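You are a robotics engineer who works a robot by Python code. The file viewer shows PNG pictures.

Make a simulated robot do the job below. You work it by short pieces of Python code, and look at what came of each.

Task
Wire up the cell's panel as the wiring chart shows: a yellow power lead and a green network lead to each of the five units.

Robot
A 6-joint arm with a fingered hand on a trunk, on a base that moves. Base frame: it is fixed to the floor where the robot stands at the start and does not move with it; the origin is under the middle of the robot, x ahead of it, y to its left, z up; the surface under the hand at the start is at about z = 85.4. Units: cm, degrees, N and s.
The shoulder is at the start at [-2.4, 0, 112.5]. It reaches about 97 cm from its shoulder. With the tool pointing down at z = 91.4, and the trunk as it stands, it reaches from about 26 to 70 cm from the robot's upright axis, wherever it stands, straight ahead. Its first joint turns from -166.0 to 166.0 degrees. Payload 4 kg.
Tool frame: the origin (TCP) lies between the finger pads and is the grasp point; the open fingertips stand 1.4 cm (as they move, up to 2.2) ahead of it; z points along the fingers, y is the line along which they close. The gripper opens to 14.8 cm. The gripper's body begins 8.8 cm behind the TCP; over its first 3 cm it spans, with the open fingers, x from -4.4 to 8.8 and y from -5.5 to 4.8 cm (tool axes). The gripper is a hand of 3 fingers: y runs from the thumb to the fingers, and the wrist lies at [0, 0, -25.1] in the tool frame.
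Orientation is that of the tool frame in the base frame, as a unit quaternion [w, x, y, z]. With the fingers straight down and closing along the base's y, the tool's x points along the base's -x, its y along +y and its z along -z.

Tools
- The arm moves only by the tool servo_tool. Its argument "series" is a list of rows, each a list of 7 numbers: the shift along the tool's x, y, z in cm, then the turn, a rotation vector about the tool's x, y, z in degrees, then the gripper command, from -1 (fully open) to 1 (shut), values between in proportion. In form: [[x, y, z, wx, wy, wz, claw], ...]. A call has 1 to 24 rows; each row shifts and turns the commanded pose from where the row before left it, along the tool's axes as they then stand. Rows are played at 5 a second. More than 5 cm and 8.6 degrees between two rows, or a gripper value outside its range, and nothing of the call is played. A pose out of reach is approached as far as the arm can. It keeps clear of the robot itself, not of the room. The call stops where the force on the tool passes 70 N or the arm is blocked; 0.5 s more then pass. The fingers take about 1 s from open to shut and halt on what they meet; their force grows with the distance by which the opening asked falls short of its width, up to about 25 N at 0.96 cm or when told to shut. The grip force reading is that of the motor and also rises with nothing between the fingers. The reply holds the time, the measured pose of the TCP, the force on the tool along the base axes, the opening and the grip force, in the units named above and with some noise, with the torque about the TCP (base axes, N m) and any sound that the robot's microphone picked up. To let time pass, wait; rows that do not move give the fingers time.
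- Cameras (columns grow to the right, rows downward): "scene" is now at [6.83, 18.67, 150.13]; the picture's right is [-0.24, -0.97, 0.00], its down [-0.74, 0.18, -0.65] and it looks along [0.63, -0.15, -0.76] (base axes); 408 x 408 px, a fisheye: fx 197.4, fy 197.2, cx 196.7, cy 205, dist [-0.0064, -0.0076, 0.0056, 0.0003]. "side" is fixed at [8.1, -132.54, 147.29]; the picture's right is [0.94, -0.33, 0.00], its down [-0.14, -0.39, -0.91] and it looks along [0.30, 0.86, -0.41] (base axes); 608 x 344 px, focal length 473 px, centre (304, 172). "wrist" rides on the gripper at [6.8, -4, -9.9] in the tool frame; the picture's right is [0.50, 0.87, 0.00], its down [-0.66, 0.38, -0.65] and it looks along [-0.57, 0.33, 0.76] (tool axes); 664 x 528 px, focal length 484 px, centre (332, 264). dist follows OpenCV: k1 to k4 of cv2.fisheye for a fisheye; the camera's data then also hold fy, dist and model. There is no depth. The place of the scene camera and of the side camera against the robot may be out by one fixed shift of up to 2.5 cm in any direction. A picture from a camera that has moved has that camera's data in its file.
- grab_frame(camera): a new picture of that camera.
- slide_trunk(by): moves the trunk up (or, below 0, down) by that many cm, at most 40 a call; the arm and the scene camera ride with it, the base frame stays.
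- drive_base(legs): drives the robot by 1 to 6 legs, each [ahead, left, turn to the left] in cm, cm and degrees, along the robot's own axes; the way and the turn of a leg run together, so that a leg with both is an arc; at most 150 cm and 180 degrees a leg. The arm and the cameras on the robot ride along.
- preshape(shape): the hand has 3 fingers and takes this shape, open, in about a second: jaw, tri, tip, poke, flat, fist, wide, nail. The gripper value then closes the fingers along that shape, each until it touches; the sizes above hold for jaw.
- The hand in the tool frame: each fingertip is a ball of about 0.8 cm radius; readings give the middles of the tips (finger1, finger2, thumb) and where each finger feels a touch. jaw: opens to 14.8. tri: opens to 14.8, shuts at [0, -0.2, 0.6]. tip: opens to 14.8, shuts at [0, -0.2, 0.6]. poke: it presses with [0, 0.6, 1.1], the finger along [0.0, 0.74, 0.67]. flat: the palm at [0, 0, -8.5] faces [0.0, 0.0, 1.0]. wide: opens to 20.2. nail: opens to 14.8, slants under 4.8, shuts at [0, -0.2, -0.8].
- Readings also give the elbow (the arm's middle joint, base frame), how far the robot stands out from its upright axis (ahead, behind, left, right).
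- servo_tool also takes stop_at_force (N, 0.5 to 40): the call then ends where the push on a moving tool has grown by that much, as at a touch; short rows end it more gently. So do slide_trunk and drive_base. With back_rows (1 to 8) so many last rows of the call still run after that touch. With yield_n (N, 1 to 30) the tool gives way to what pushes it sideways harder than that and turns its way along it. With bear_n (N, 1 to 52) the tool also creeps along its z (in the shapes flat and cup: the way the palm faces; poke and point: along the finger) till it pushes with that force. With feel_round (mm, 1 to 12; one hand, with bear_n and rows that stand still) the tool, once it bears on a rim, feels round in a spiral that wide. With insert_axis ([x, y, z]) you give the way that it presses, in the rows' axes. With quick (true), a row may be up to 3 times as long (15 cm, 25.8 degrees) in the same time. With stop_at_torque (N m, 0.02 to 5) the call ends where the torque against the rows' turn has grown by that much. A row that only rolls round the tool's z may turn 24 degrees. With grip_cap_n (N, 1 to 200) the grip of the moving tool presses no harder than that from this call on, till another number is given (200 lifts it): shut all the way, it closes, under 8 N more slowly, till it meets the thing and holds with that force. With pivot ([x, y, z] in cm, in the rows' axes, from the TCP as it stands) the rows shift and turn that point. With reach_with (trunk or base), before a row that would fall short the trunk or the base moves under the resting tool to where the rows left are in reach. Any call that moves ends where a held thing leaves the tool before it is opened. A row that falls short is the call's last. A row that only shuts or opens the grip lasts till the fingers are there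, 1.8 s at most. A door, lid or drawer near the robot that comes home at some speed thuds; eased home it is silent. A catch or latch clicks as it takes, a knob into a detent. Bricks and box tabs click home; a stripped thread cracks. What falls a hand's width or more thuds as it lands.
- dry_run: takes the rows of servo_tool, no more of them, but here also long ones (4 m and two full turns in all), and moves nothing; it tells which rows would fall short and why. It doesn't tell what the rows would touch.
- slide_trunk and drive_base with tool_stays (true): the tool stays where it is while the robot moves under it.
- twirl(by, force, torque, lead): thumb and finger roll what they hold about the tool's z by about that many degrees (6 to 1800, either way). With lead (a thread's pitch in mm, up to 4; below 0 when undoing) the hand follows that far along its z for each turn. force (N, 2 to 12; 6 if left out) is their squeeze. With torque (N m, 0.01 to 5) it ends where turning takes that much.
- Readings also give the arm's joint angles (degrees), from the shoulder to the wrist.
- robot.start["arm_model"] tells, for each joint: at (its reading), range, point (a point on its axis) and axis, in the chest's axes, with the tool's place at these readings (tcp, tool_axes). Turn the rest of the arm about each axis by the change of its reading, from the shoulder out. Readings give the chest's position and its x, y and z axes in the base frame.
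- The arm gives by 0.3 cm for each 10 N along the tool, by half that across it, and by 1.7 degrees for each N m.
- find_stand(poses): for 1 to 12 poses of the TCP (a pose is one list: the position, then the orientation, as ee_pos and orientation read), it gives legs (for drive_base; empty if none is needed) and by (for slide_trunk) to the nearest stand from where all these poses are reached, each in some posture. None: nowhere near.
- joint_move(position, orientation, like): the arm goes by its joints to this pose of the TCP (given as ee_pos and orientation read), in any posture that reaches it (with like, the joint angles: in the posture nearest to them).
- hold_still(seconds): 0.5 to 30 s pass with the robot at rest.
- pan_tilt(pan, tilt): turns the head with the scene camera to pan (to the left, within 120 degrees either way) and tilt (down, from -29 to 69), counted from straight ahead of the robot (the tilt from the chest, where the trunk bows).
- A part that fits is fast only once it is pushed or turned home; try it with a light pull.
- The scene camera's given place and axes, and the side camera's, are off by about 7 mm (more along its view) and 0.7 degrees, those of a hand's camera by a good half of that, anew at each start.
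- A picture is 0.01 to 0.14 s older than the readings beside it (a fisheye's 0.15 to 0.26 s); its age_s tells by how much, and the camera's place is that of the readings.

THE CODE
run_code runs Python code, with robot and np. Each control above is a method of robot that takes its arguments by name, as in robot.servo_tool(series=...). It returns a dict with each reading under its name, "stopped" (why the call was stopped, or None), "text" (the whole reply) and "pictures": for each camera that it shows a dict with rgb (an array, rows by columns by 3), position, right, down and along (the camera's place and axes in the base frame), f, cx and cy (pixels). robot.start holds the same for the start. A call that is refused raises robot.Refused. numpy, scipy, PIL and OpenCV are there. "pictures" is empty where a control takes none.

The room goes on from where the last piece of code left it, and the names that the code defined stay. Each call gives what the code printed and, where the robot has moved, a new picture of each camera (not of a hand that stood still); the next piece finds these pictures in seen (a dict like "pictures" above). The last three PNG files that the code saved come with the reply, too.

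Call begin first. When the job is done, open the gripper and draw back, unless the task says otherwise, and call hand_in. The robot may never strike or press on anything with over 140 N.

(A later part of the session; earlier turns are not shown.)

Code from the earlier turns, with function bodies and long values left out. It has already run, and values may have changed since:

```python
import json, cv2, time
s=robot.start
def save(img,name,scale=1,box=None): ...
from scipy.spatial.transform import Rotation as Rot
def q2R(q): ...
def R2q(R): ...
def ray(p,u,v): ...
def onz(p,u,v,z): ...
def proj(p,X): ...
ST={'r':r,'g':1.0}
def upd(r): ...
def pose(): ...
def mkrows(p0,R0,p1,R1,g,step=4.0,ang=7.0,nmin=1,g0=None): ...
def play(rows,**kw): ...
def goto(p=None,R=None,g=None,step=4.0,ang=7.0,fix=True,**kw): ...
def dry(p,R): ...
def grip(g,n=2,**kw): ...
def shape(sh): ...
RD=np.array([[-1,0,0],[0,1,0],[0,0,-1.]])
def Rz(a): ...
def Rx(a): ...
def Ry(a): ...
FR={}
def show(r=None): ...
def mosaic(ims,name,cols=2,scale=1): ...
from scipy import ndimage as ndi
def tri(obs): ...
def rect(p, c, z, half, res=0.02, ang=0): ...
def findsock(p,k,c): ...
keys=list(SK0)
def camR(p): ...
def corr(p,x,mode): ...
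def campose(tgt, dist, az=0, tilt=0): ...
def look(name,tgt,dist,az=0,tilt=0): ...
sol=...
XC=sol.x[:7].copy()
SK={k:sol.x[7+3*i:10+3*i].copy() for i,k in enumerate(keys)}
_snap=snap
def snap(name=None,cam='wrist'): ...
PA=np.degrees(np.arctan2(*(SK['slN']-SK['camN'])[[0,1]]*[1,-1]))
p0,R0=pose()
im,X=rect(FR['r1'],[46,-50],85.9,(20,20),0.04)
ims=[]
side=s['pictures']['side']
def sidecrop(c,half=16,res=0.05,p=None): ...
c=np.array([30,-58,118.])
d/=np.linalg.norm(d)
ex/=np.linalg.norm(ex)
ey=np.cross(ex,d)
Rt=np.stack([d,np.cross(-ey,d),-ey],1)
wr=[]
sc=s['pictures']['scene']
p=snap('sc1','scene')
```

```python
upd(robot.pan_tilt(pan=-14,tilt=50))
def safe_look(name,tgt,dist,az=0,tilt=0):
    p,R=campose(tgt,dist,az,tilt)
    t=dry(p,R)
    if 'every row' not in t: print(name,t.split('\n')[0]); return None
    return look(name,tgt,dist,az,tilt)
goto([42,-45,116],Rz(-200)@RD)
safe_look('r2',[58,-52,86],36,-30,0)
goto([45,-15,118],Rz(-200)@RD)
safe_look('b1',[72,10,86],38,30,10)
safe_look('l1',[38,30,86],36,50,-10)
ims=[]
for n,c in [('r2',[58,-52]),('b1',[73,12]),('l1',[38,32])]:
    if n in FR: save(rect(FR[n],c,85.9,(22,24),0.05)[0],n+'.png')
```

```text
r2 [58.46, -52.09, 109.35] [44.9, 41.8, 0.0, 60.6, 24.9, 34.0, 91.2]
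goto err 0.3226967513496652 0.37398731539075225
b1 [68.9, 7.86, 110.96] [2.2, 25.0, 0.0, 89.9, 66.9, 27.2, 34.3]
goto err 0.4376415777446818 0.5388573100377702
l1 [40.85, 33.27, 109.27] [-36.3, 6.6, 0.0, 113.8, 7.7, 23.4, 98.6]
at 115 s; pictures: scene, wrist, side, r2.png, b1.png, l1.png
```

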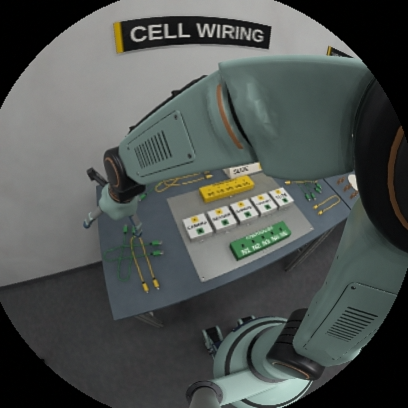

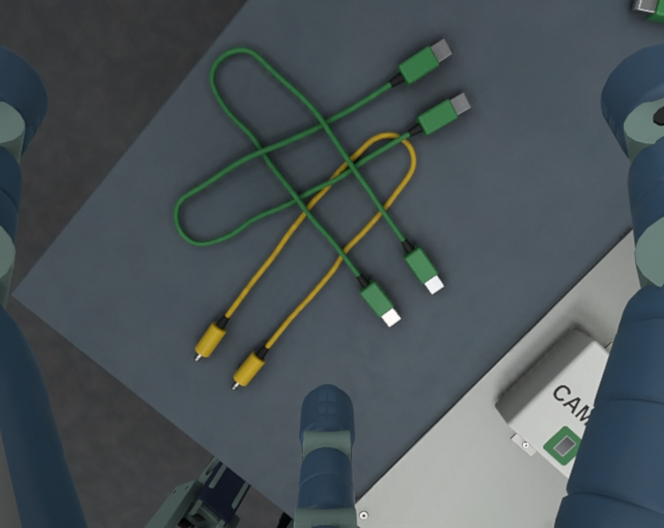

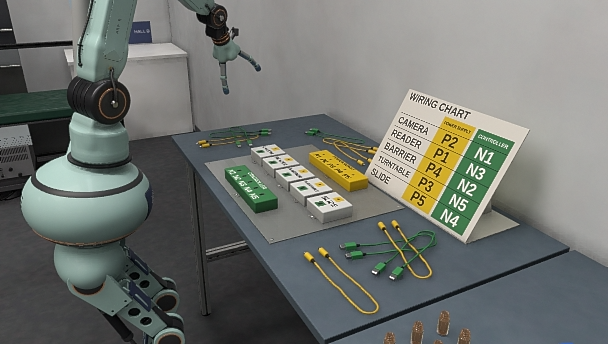

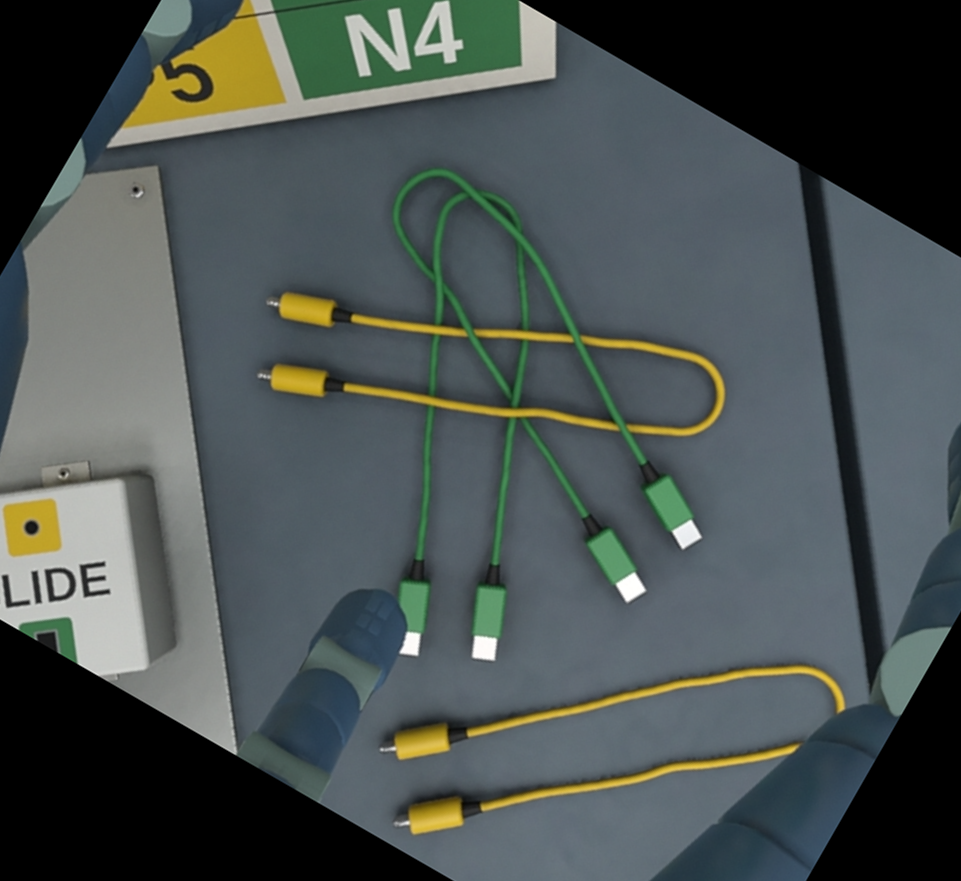

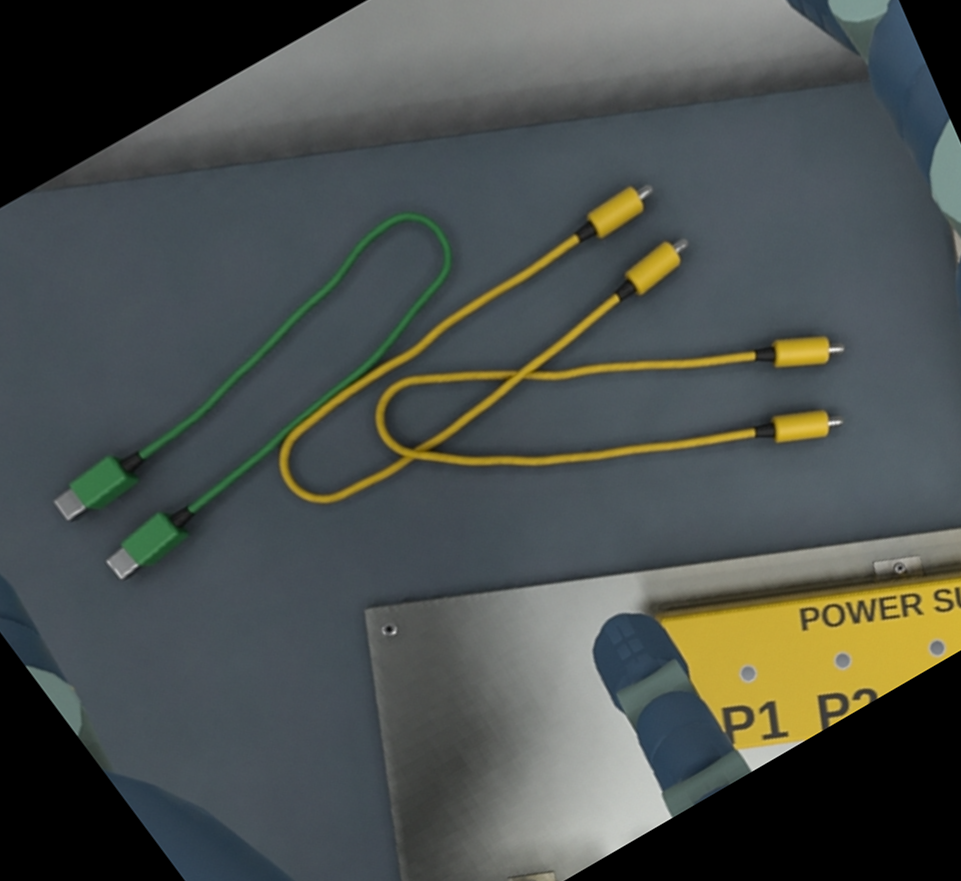

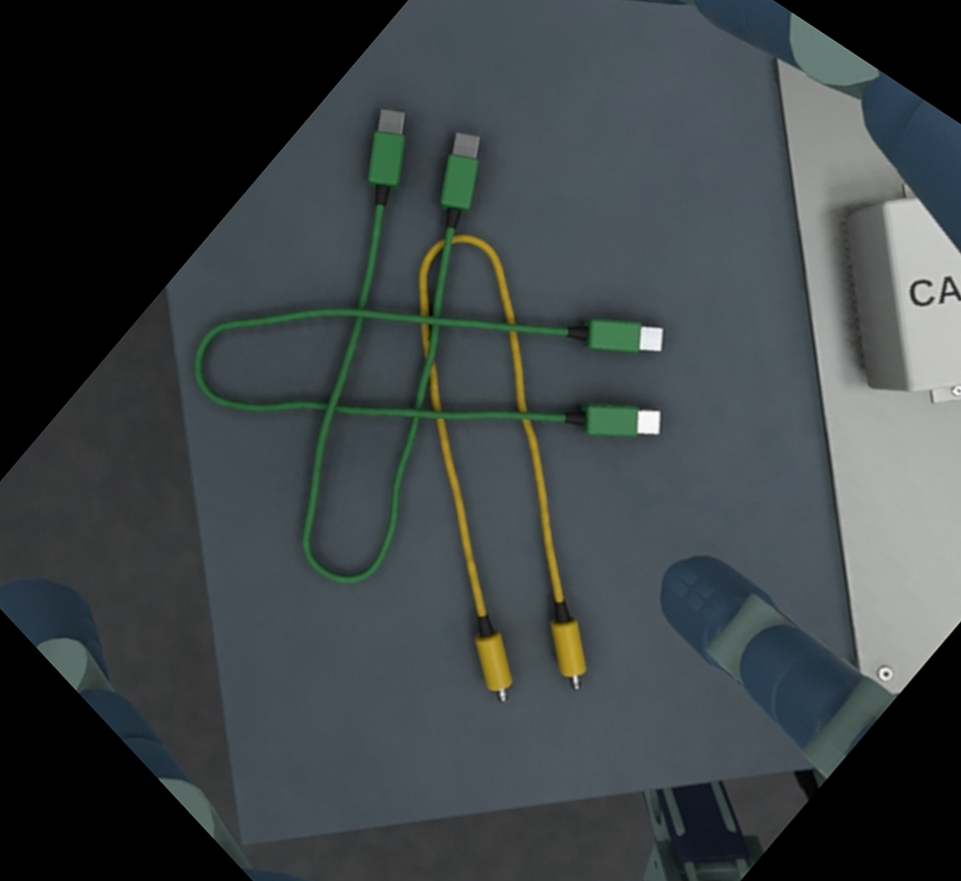

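```python
AM=s['arm_model']; JI=[0,1,3,4,5,6]
def chest(r=None):
    r=r or ST['r']; return np.array(r['chest position']),np.array(r['chest axes']).T
def fk(q,ch=None):
    cp,cR=ch or chest()
    R=np.eye(3);t=np.zeros(3);pts=[];axs=[]
    for i in JI:
        a=np.array(AM['axis'][i]);a/=np.linalg.norm(a);pt=np.array(AM['point'][i])
        pts.append(cp+cR@(R@pt+t));axs.append(cR@R@a)
        Ri=Rot.from_rotvec(a*np.radians(q[i]-AM['at'][i])).as_matrix()
        t=t+R@(pt-Ri@pt);R=R@Ri
    return cp+cR@(R@np.array(AM['tcp'])+t),cR@R@np.array(AM['tool_axes']).T,np.array(pts),np.array(axs)
def ik(p,R,q0,ch=None,it=60):
    q=np.array(q0,float)
    for _ in range(it):
        pp,RR,pts,axs=fk(q,ch)
        e=np.r_[p-pp,30*Rot.from_matrix(R@RR.T).as_rotvec()]
        if np.linalg.norm(e)<0.02: break
        J=np.vstack([np.cross(axs,pp-pts).T,30*axs.T])
        dq=np.degrees(J.T@np.linalg.solve(J@J.T+0.5*np.eye(6),e))
        dq*=min(1,15/np.abs(dq).max())
        q[JI]+=dq
    return q,np.linalg.norm(e)
LIM=np.array(AM['range'])
def margin(q): return np.min(np.minimum(q-LIM[:,0],LIM[:,1]-q)[JI])
pp,RR,pts,_=fk(ST['r']['joint angles']); print(pp,pose()[0],np.degrees(Rot.from_matrix(RR.T@pose()[1]).magnitude()),pts)
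goto([38,-5,116],Rz(-200)@RD)
r=upd(robot.drive_base(legs=[[-4,0,7.5]])); print(r['stopped'],r['robot x, y, heading'],r['stands out'])
r=upd(robot.drive_base(legs=[[0,-48,0]])); print(r['text'])
```

```text
[ 40.74  33.47 109.33] [ 40.85  33.27 109.27] 0.08714466133341423 [[ -4.66   0.04  96.05]
 [ -2.46   0.04 112.65]
 [  8.84   4.82 148.24]
 [ 17.69  11.61 144.72]
 [ 32.32  23.61 130.77]
 [ 34.67  26.36 124.79]]
goto err 0.5400925846556306 0.2586689205401584
None [-3.95, -0.26, 7.5] [48.3, 27.8, 35.0, 26.0]
time: 123.1
ee_pos: [40.31, -47.05, 116.11]
orientation: [0.003, 0.994, -0.106, -0.002]
contact_force: [0.4, -0.2, 1.4]
torque: [-0.01, 0.02, 0.0]
grip_width: 14.66
gripper_force: 0.0
shape: tip
fingertips: [[7.1, 4.07, 0.6], [-7.04, 4.07, 0.6], [0.02, -8.23, 0.65]]
joint angles: [7.2, -3.0, 0.0, 105.9, 0.7, 69.8, 102.6]
elbow: [6.61, -47.29, 149.7]
trunk travel left (down, up): [-27.6, 4.1]
robot x, y, heading: [2.34, -48.01, 8.0]
stands out: [48.3, 27.7, 35.1, 26.0]
chest position: [-2.98, -48.42, 113.07]
chest axes: [[0.9819, 0.1362, -0.1317], [-0.1375, 0.9905, -0.0004], [0.1304, 0.0185, 0.9913]]
head pan, tilt: [-13.9, 50.0]
at 123 s; pictures: scene, wrist, side
```

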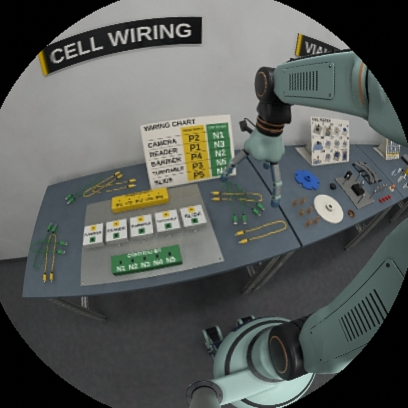

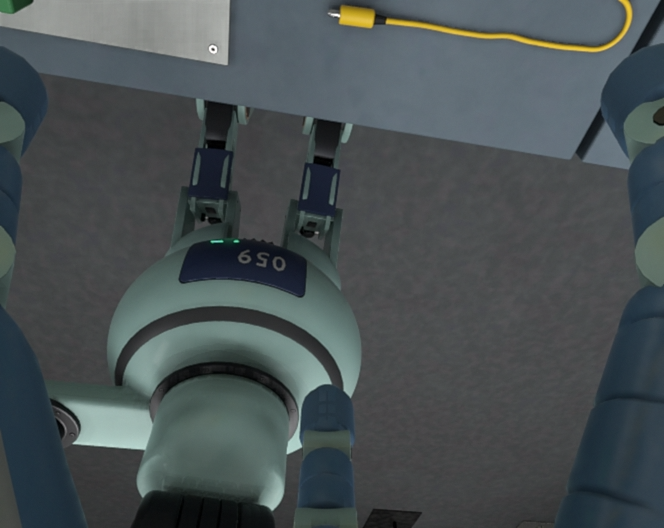

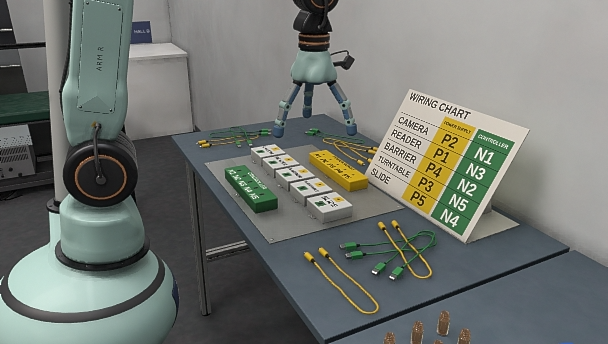

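```python
TZ=85.4
def cmask(im,col):
    h=cv2.cvtColor(im,cv2.COLOR_RGB2HSV).astype(int)
    if col=='y': return (h[...,0]>=17)&(h[...,0]<=32)&(h[...,1]>120)&(h[...,2]>60)
    return (h[...,0]>=55)&(h[...,0]<=80)&(h[...,1]>85)&(h[...,2]>40)
def plugs(p,c,col,half=6,z=None,res=0.03,dbg=None):
    z=z if z is not None else (TZ+0.75 if col=='y' else TZ+0.65)
    im,X=rect(p,c,z,half,res)
    m=cmask(im,col).astype(np.uint8)
    k=int(0.85/res)|1
    mo=cv2.morphologyEx(m,cv2.MORPH_OPEN,cv2.getStructuringElement(cv2.MORPH_ELLIPSE,(k,k)))
    lab,n=ndi.label(mo); out=[]
    gray=im.astype(float).max(2)
    for i in range(1,n+1):
        ys,xs=np.nonzero(lab==i); area=len(ys)*res*res
        if not 2.5<area<8: continue
        P=X[ys,xs][:,:2]; (cx,cy),(w,h),an=cv2.minAreaRect(P.astype(np.float32))
        cc=P.mean(0); ev,V=np.linalg.eigh(np.cov((P-cc).T)); a=V[:,1]
        def samp(t):
            q=cc+a*t; iy=int(round((X[0,0,0]-q[0])/res)); ix=int(round((X[0,0,1]-q[1])/res))
            if not(0<=iy<m.shape[0] and 0<=ix<m.shape[1]): return 0,100
            return m[max(iy-8,0):iy+9,max(ix-8,0):ix+9].mean(),gray[max(iy-3,0):iy+4,max(ix-3,0):ix+4].mean()
        sc=sum(samp(t)[0]-samp(-t)[0] for t in (2.7,3.1,3.5))+(samp(-1.8)[1]-samp(1.8)[1])/60
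        if sc>0: a=-a
        out.append(dict(c=np.r_[cc,z],az=float(np.degrees(np.arctan2(a[1],a[0]))),L=round(max(w,h),2),W=round(min(w,h),2)))
        if dbg is not None:
            f=lambda q:(int((X[0,0,1]-q[1])/res),int((X[0,0,0]-q[0])/res))
            cv2.arrowedLine(im,f(cc),f(cc+a*2.5),(255,0,0),1)
    if dbg is not None: save(im,dbg)
    out.sort(key=lambda o:np.linalg.norm(o['c'][:2]-np.array(c[:2])))
    return out
def fine(p,R=None,tol=0.06,n=3,**kw):
    p=np.array(p,float)
    r=goto(p,R,**kw)
    R=pose()[1] if R is None else R
    for i in range(n):
        if r['stopped']: break
        p1,R1=pose()
        if np.linalg.norm(p1-p)<tol and np.degrees(Rot.from_matrix(R1.T@R).magnitude())<0.3: break
        r=play(mkrows(p1,R1,p,R,ST['g'])+[[0,0,0,0,0,0,ST['g']]])
    return r
for n in ['r1','r2']: print(n,plugs(FR[n],[41,-50],'y'))
safe_look('r3',[43,-49,86],24,30,-10)
print(plugs(FR['r3'],[41,-50],'y',dbg='a.png'))
for n in ['r1','r2','r3']: print(n,plugs(FR[n],[50,-52],'g'))
```

```text
r1 [{'c': array([ 39.32, -49.89,  86.15]), 'az': 99.03361642781024, 'L': 2.69, 'W': 1.33}, {'c': array([ 42.99, -49.2 ,  86.15]), 'az': 99.62478940449301, 'L': 2.69, 'W': 1.31}]
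r2 [{'c': array([ 39.39, -49.8 ,  86.15]), 'az': 100.36956334303326, 'L': 2.71, 'W': 1.45}, {'c': array([ 43.06, -49.11,  86.15]), 'az': 100.1269151461485, 'L': 2.72, 'W': 1.38}]
r3 [45.13, -47.85, 97.07] [19.0, 10.4, 0.0, 134.0, 80.5, 22.2, 4.4]
[{'c': array([ 39.38, -49.68,  86.15]), 'az': 98.64770915402757, 'L': 2.68, 'W': 1.36}, {'c': array([ 43.03, -49.01,  86.15]), 'az': 99.6076366982829, 'L': 2.66, 'W': 1.32}]
r1 [{'c': array([ 49.68, -52.48,  86.05]), 'az': 173.9399328392046, 'L': 2.6, 'W': 1.62}, {'c': array([ 49.92, -48.68,  86.05]), 'az': 173.6251153148351, 'L': 2.62, 'W': 1.59}]
r2 [{'c': array([ 49.6 , -52.44,  86.05]), 'az': 173.0301634507626, 'L': 2.48, 'W': 1.57}, {'c': array([ 49.95, -48.73,  86.05]), 'az': -172.16789480676528, 'L': 2.52, 'W': 1.59}]
r3 [{'c': array([ 49.61, -52.29,  86.05]), 'az': 172.26404564035775, 'L': 2.6, 'W': 1.69}, {'c': array([ 49.85, -48.53,  86.05]), 'az': 173.005674718535, 'L': 2.59, 'W': 1.56}]
at 125 s; pictures: scene, wrist, side, a.png
```

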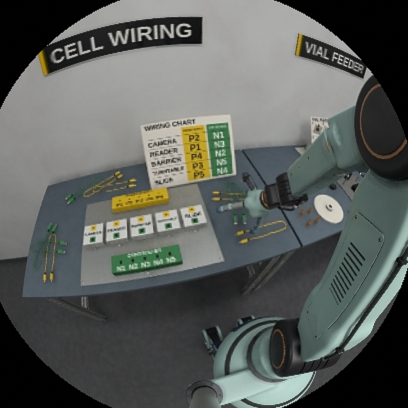

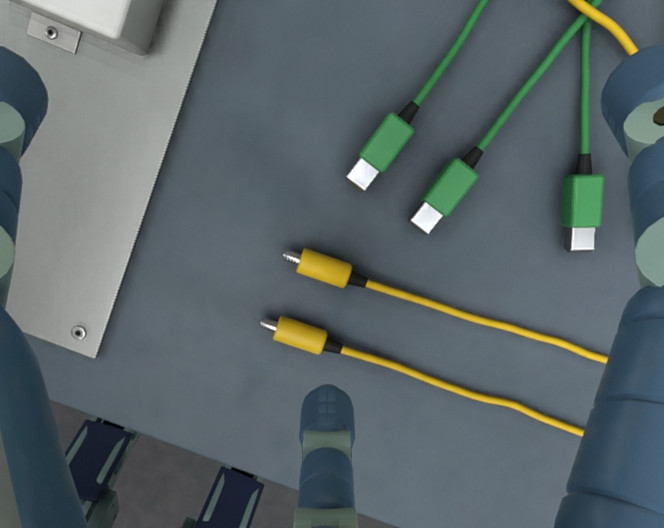

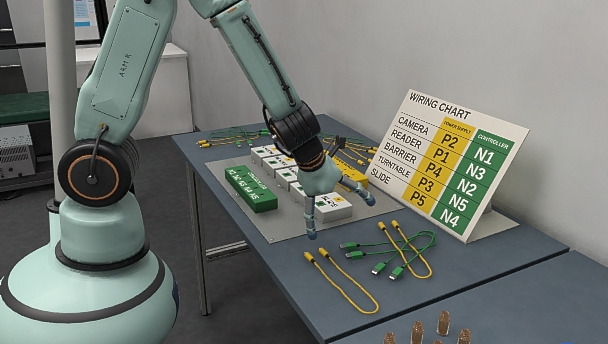

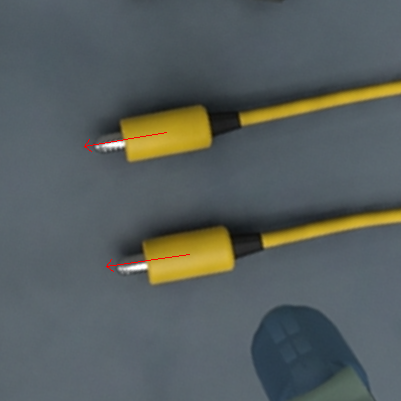

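```python
def Rg(az,th):
    a=np.array([np.cos(np.radians(az)),np.sin(np.radians(az)),0]);dn=np.array([0,0,-1.])
    c,s_=np.cos(np.radians(th)),np.sin(np.radians(th))
    z=s_*a+c*dn;y=-c*a+s_*dn
    return np.stack([np.cross(y,z),y,z],1)
def av(az): return np.array([np.cos(np.radians(az)),np.sin(np.radians(az)),0])
pl=plugs(FR['r3'],[39,-50],'y')[0]
R=Rg(pl['az'],60)
pg=pl['c']-0.55*av(pl['az'])-R@[0,0.87,0.55]; pg[2]=TZ+0.8-(R@[0,0.87,0.55])[2]
print(pg)
q,e=ik(pg,R,ST['r']['joint angles']); print(q,e,fk(q)[2])
grip(0.68)
print(dry(pg+[0,0,5],R))
```

```text
[ 39.47 -50.26  87.23]
[ 35.84  49.45   0.   103.31  48.51  76.81  14.56] 0.0036997255188979303 [[ -2.2  -48.32  95.98]
 [ -0.01 -48.02 112.58]
 [ 29.89 -62.15 130.55]
 [ 36.23 -66.26 121.63]
 [ 42.93 -71.69  99.76]
 [ 41.96 -65.71  96.27]]
every row is in reach
fingertips at the last pose, as now bent (base frame): [[41.0, -50.1, 91.2], [38.0, -50.6, 91.2], [39.3, -48.9, 93.7]]
at 128 s; pictures: scene, wrist, side
```

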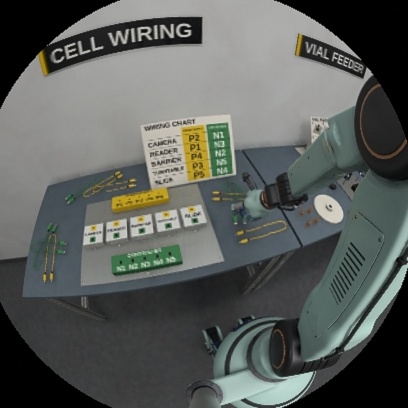

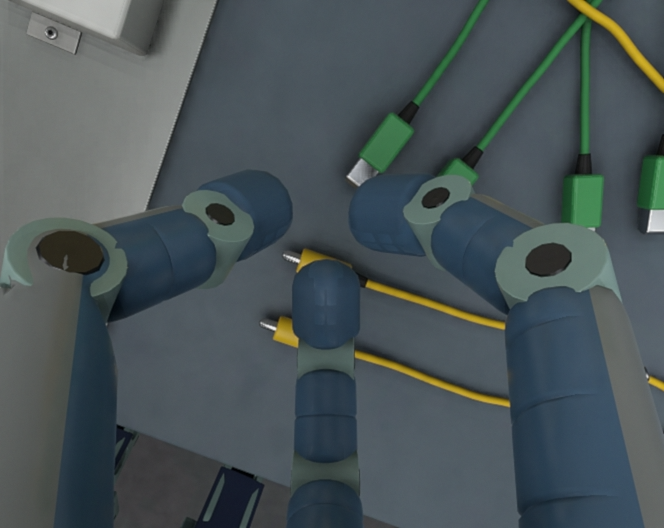

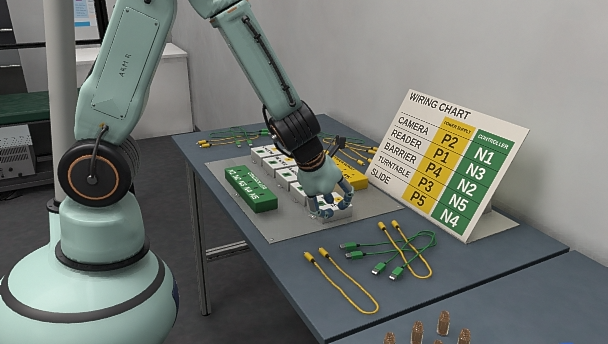

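```python
grip(0.55)
goto(pg+[0,0,8],R); fine(pg+[0,0,3],R); show()
p=snap('h1'); print(plugs(p,pl['c'],'y'))
save(p['rgb'],'a.png',2); save(sidecrop(pg+[0,-3,4],14,0.04),'b.png')
```

```text
{'time': 133.0, 'ee_pos': [39.57, -50.23, 90.28], 'orientation': [-0.501, 0.862, 0.067, -0.04], 'contact_force': [-0.8, -0.1, 0.5], 'mean force': None, 'torque': [-0.04, 0.05, -0.04], 'grip_width': 3.33, 'gripper_force': 0.0, 'fingertips': [[2.1, 1.17, 0.69], [-2.17, 1.26, 0.62], [-0.05, -2.47, 0.63]], 'joint angles': [36.2, 45.7, 0.0, 104.5, 48.0, 78.8, 16.7]}
[]
at 133 s; pictures: scene, wrist, side, a.png, b.png
```

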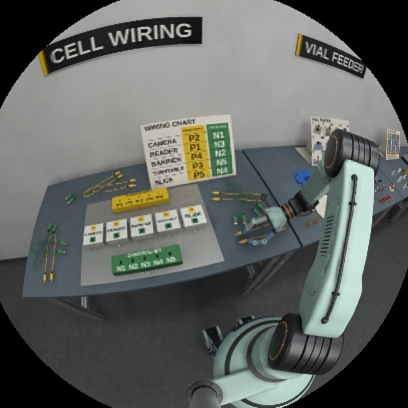

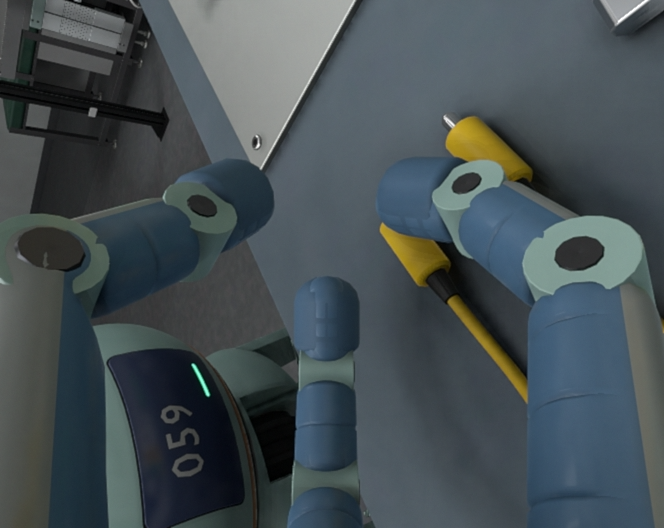

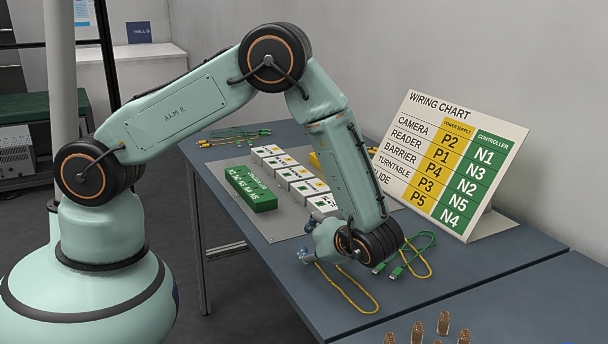

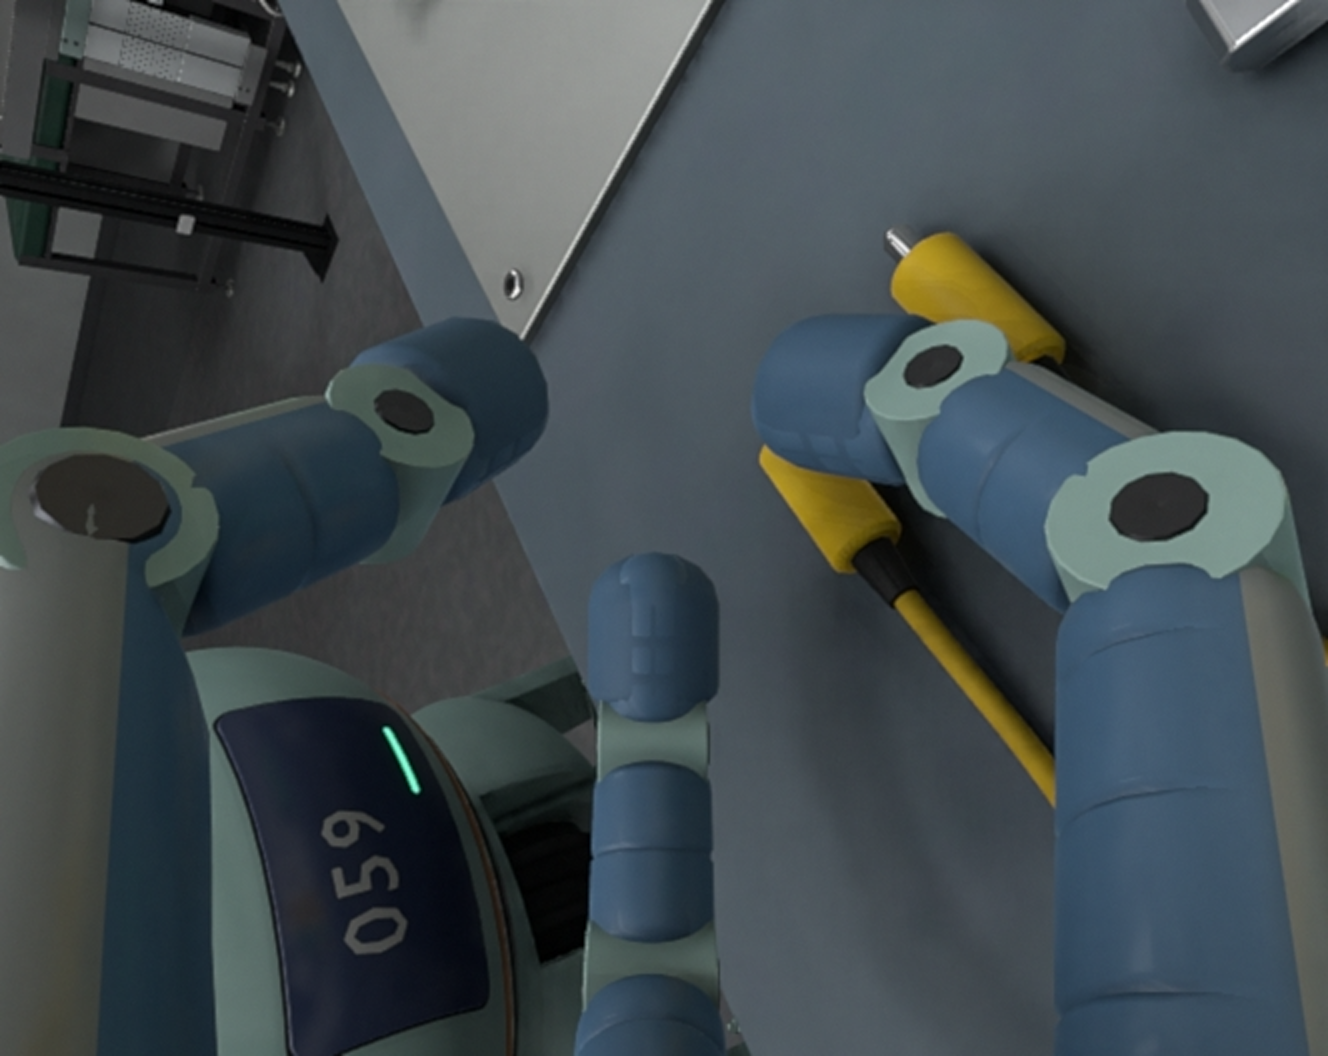

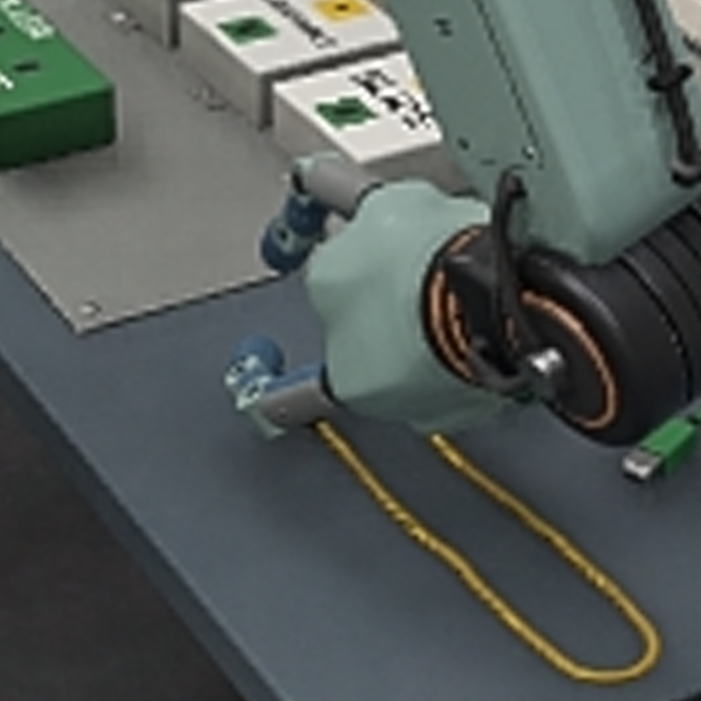

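```python
def move(d,step=0.5,g=None,tail=0,**kw):
    p0,R0=pose(); g=ST['g'] if g is None else g
    return play(mkrows(p0,R0,p0+np.array(d,float),R0,g,step=step)+[[0,0,0,0,0,0,g]]*tail,**kw)
grip(0.6)
move([0,0,-2.2],1.0)
r=move([0,0,-1.4],0.15,stop_at_force=2); print(r['text'])
p=snap('h2'); save(p['rgb'],'a.png',2)
```

```text
STOPPED: stopped in row 5: the force on the tool changed by as much as was asked; the commanded pose now lies on the row's line, as far along as the tool got
time: 136.4
ee_pos: [39.39, -50.29, 87.77]
orientation: [-0.5, 0.862, 0.067, -0.041]
contact_force: [0.2, -0.7, -0.4]
torque: [0.02, -0.01, -0.02]
grip_width: 2.9
gripper_force: 0.0
shape: tip
fingertips: [[2.03, 1.18, 0.6], [-1.94, 1.09, 0.62], [-0.03, -2.19, 0.59]]
touch: [[3.79, 2.39, -0.18], -, -]
joint angles: [36.0, 48.9, 0.0, 103.5, 48.5, 77.3, 15.1]
elbow: [29.52, -62.08, 130.78]
joints allow a turn about the tool's z of: [150.0, -180.0]
trunk travel left (down, up): [-27.6, 4.1]
robot x, y, heading: [2.35, -48.04, 8.0]
stands out: [46.0, 27.8, 35.0, 35.2]
chest position: [-2.96, -48.44, 112.97]
chest axes: [[0.9819, 0.1363, -0.1317], [-0.1375, 0.9905, 0.0], [0.1304, 0.0181, 0.9913]]
head pan, tilt: [-13.9, 50.0]
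stopped in row 5: the force on the tool changed by as much as was asked; the commanded pose now lies on the row's line, as far along as the tool got
at 136 s; pictures: scene, wrist, side, a.png
```

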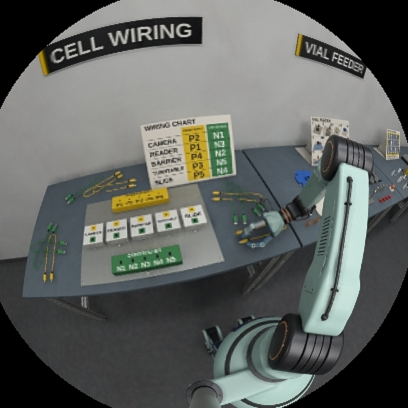

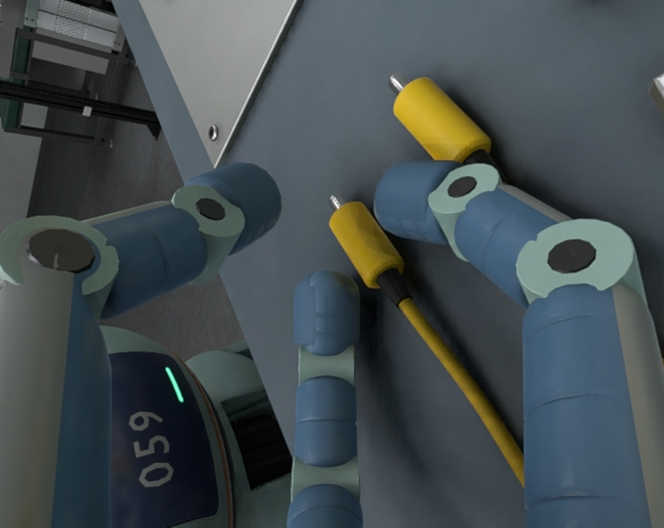

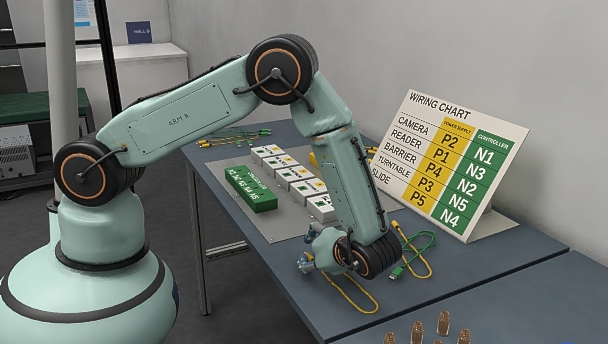

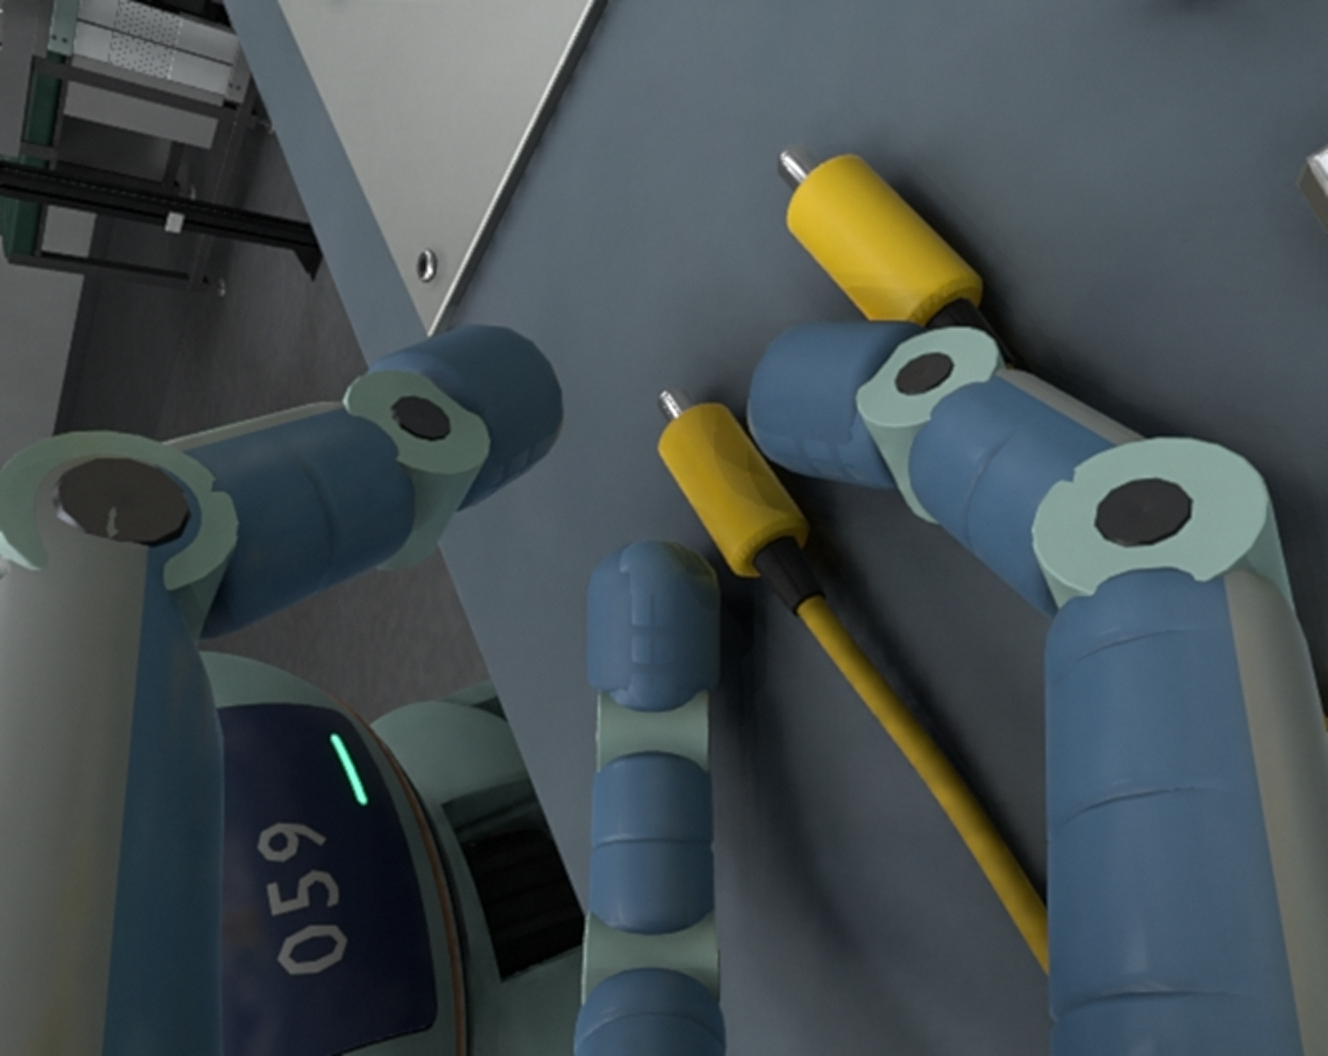

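```python
def show(r=None):
    r=r or ST['r']
    print(r['time'],'ee',r['ee_pos'],'F',r.get('mean force') or r['contact_force'],'w',r['grip_width'],'gf',r['gripper_force'],'tips',r['fingertips'],'touch',r.get('touch'))
    ex=[l for l in r['text'].split('\n') if any(x in l for x in ['sound','heard','click','short','thud','microphone'])]
    if ex: print(ex)
grip(0.66); show()
r=move([0,0,-0.8],0.1,stop_at_force=3); show()
p=snap('h2'); save(p['rgb'],'a.png',2)
```

```text
137.2 ee [39.51, -50.22, 87.87] F [0.23, -0.34, 0.18] w 2.44 gf 0.0 tips [[1.6, 0.93, 0.55], [-1.58, 0.86, 0.43], [0.01, -1.96, 0.71]] touch None
139.1 ee [39.52, -50.29, 87.1] F [-0.6, -0.7, 1.9] w 2.52 gf 0.0 tips [[1.75, 0.82, 0.62], [-1.83, 1.07, 0.61], [0.01, -1.96, 0.71]] touch [[3.58, 2.35, -0.42], [-3.22, 2.61, -0.44], None]
at 139 s; pictures: scene, wrist, side, a.png
```

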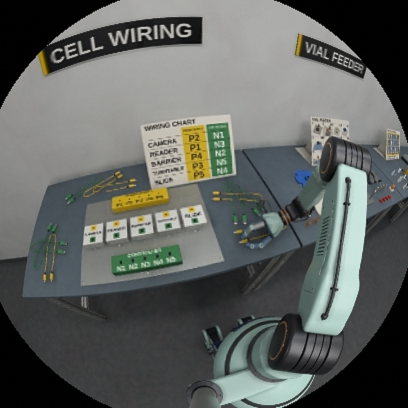

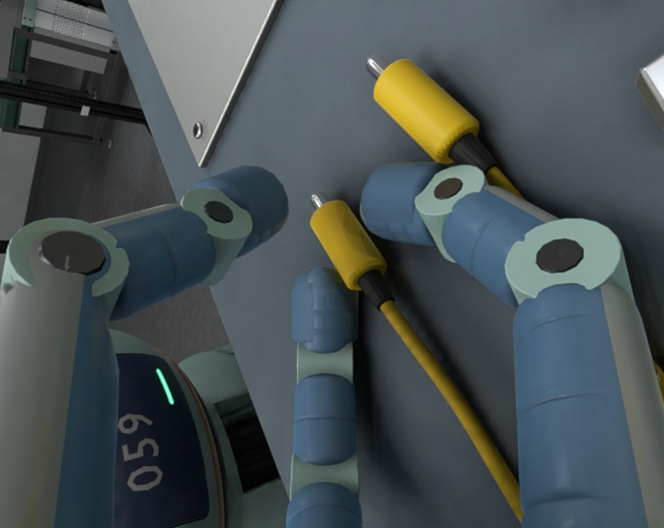

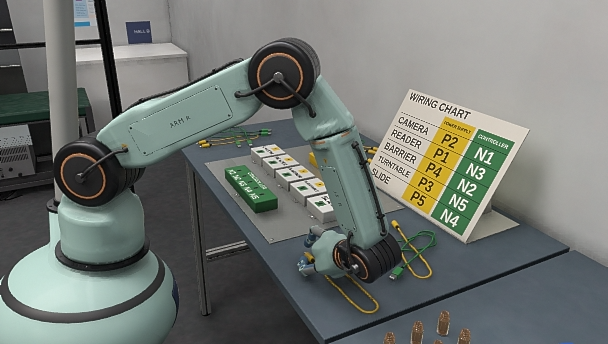

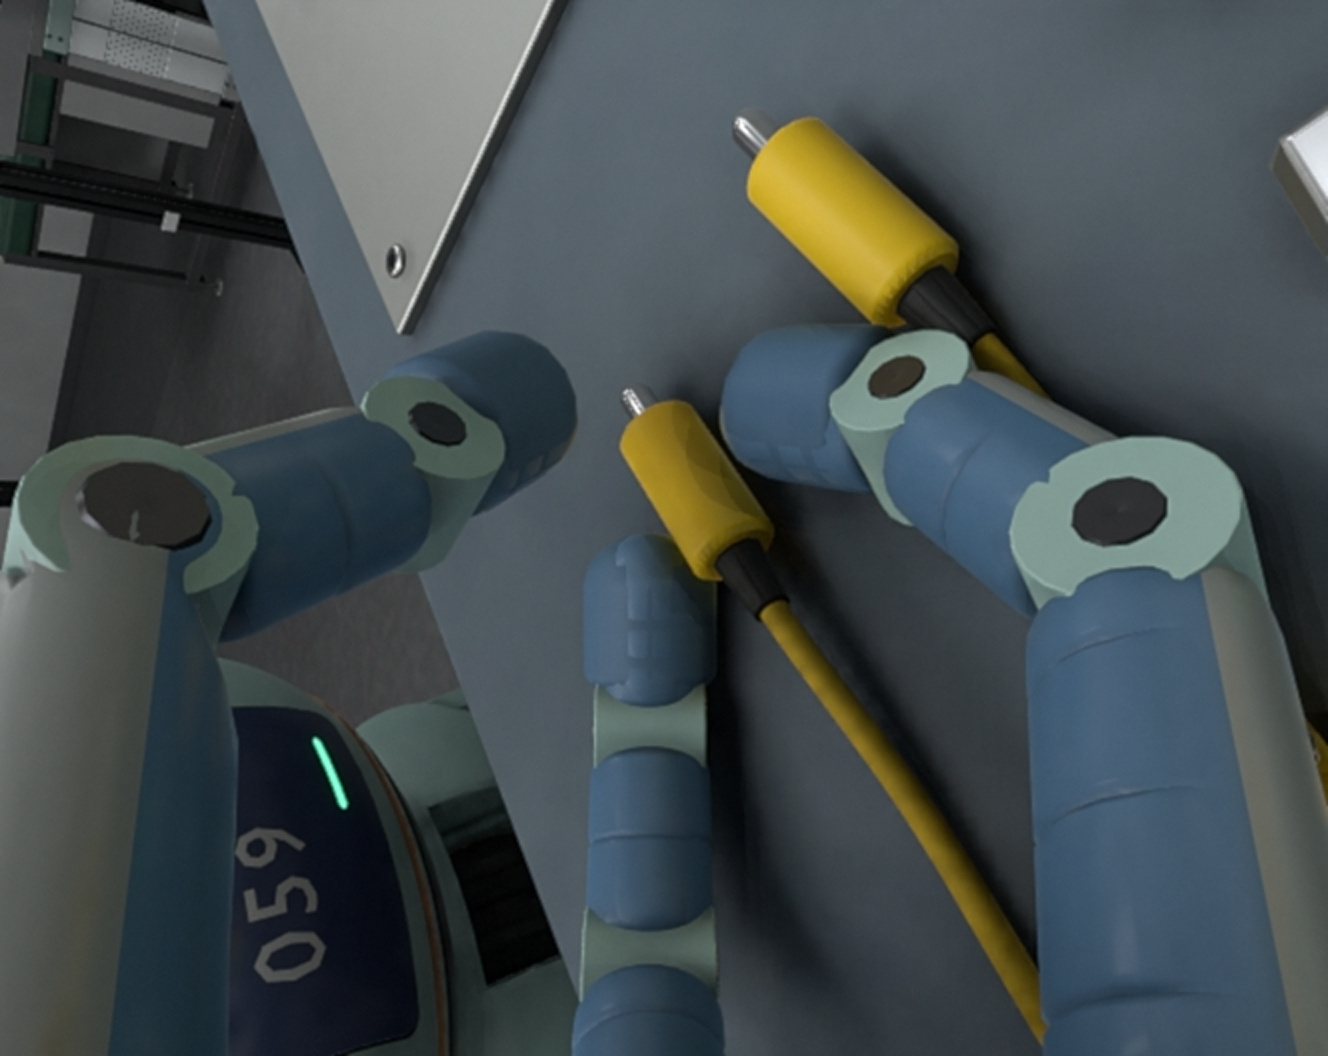

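```python
def wcrop(p,box=(200,130,470,340)): return p['rgb'][box[1]:box[3],box[0]:box[2]]
ims=[]
for g in [0.72,0.78,0.84,1.0]:
    r=grip(g,2,grip_cap_n=5); show(); ims.append(wcrop(snap()))
mosaic(ims,'a.png',2,2.5)
```

```text
140.4 ee [39.51, -50.27, 87.07] F [-0.31, -0.17, 0.84] w 2.05 gf 0.0 tips [[1.62, 0.94, 0.61], [-1.73, 0.87, 0.6], [0.06, -1.78, 0.57]] touch [[2.99, 2.54, -0.51], [-2.08, 1.64, 1.14], None]
141.7 ee [39.47, -50.32, 86.97] F [-0.03, 0.01, 0.27] w 1.66 gf 0.0 tips [[1.49, 0.93, 0.58], [-1.4, 0.89, 0.59], [-0.01, -1.66, 0.59]] touch None
142.8 ee [39.48, -50.32, 86.97] F [-0.02, -0.2, -0.02] w 1.18 gf 0.1 tips [[1.33, 0.69, 0.61], [-1.31, 0.65, 0.66], [-0.04, -1.31, 0.59]] touch [[0.63, 0.77, 0.67], [-0.66, 0.89, 0.74], None]
144.1 ee [39.48, -50.32, 86.96] F [0.1, 0.27, 0.31] w 0.5 gf 5.4 tips [[1.12, 0.38, 0.62], [-1.2, 0.51, 0.6], [-0.04, -0.51, 0.37]] touch [[0.63, 0.59, 0.71], [-0.61, 0.61, 0.66], None]
at 144 s; pictures: scene, wrist, side, a.png
```

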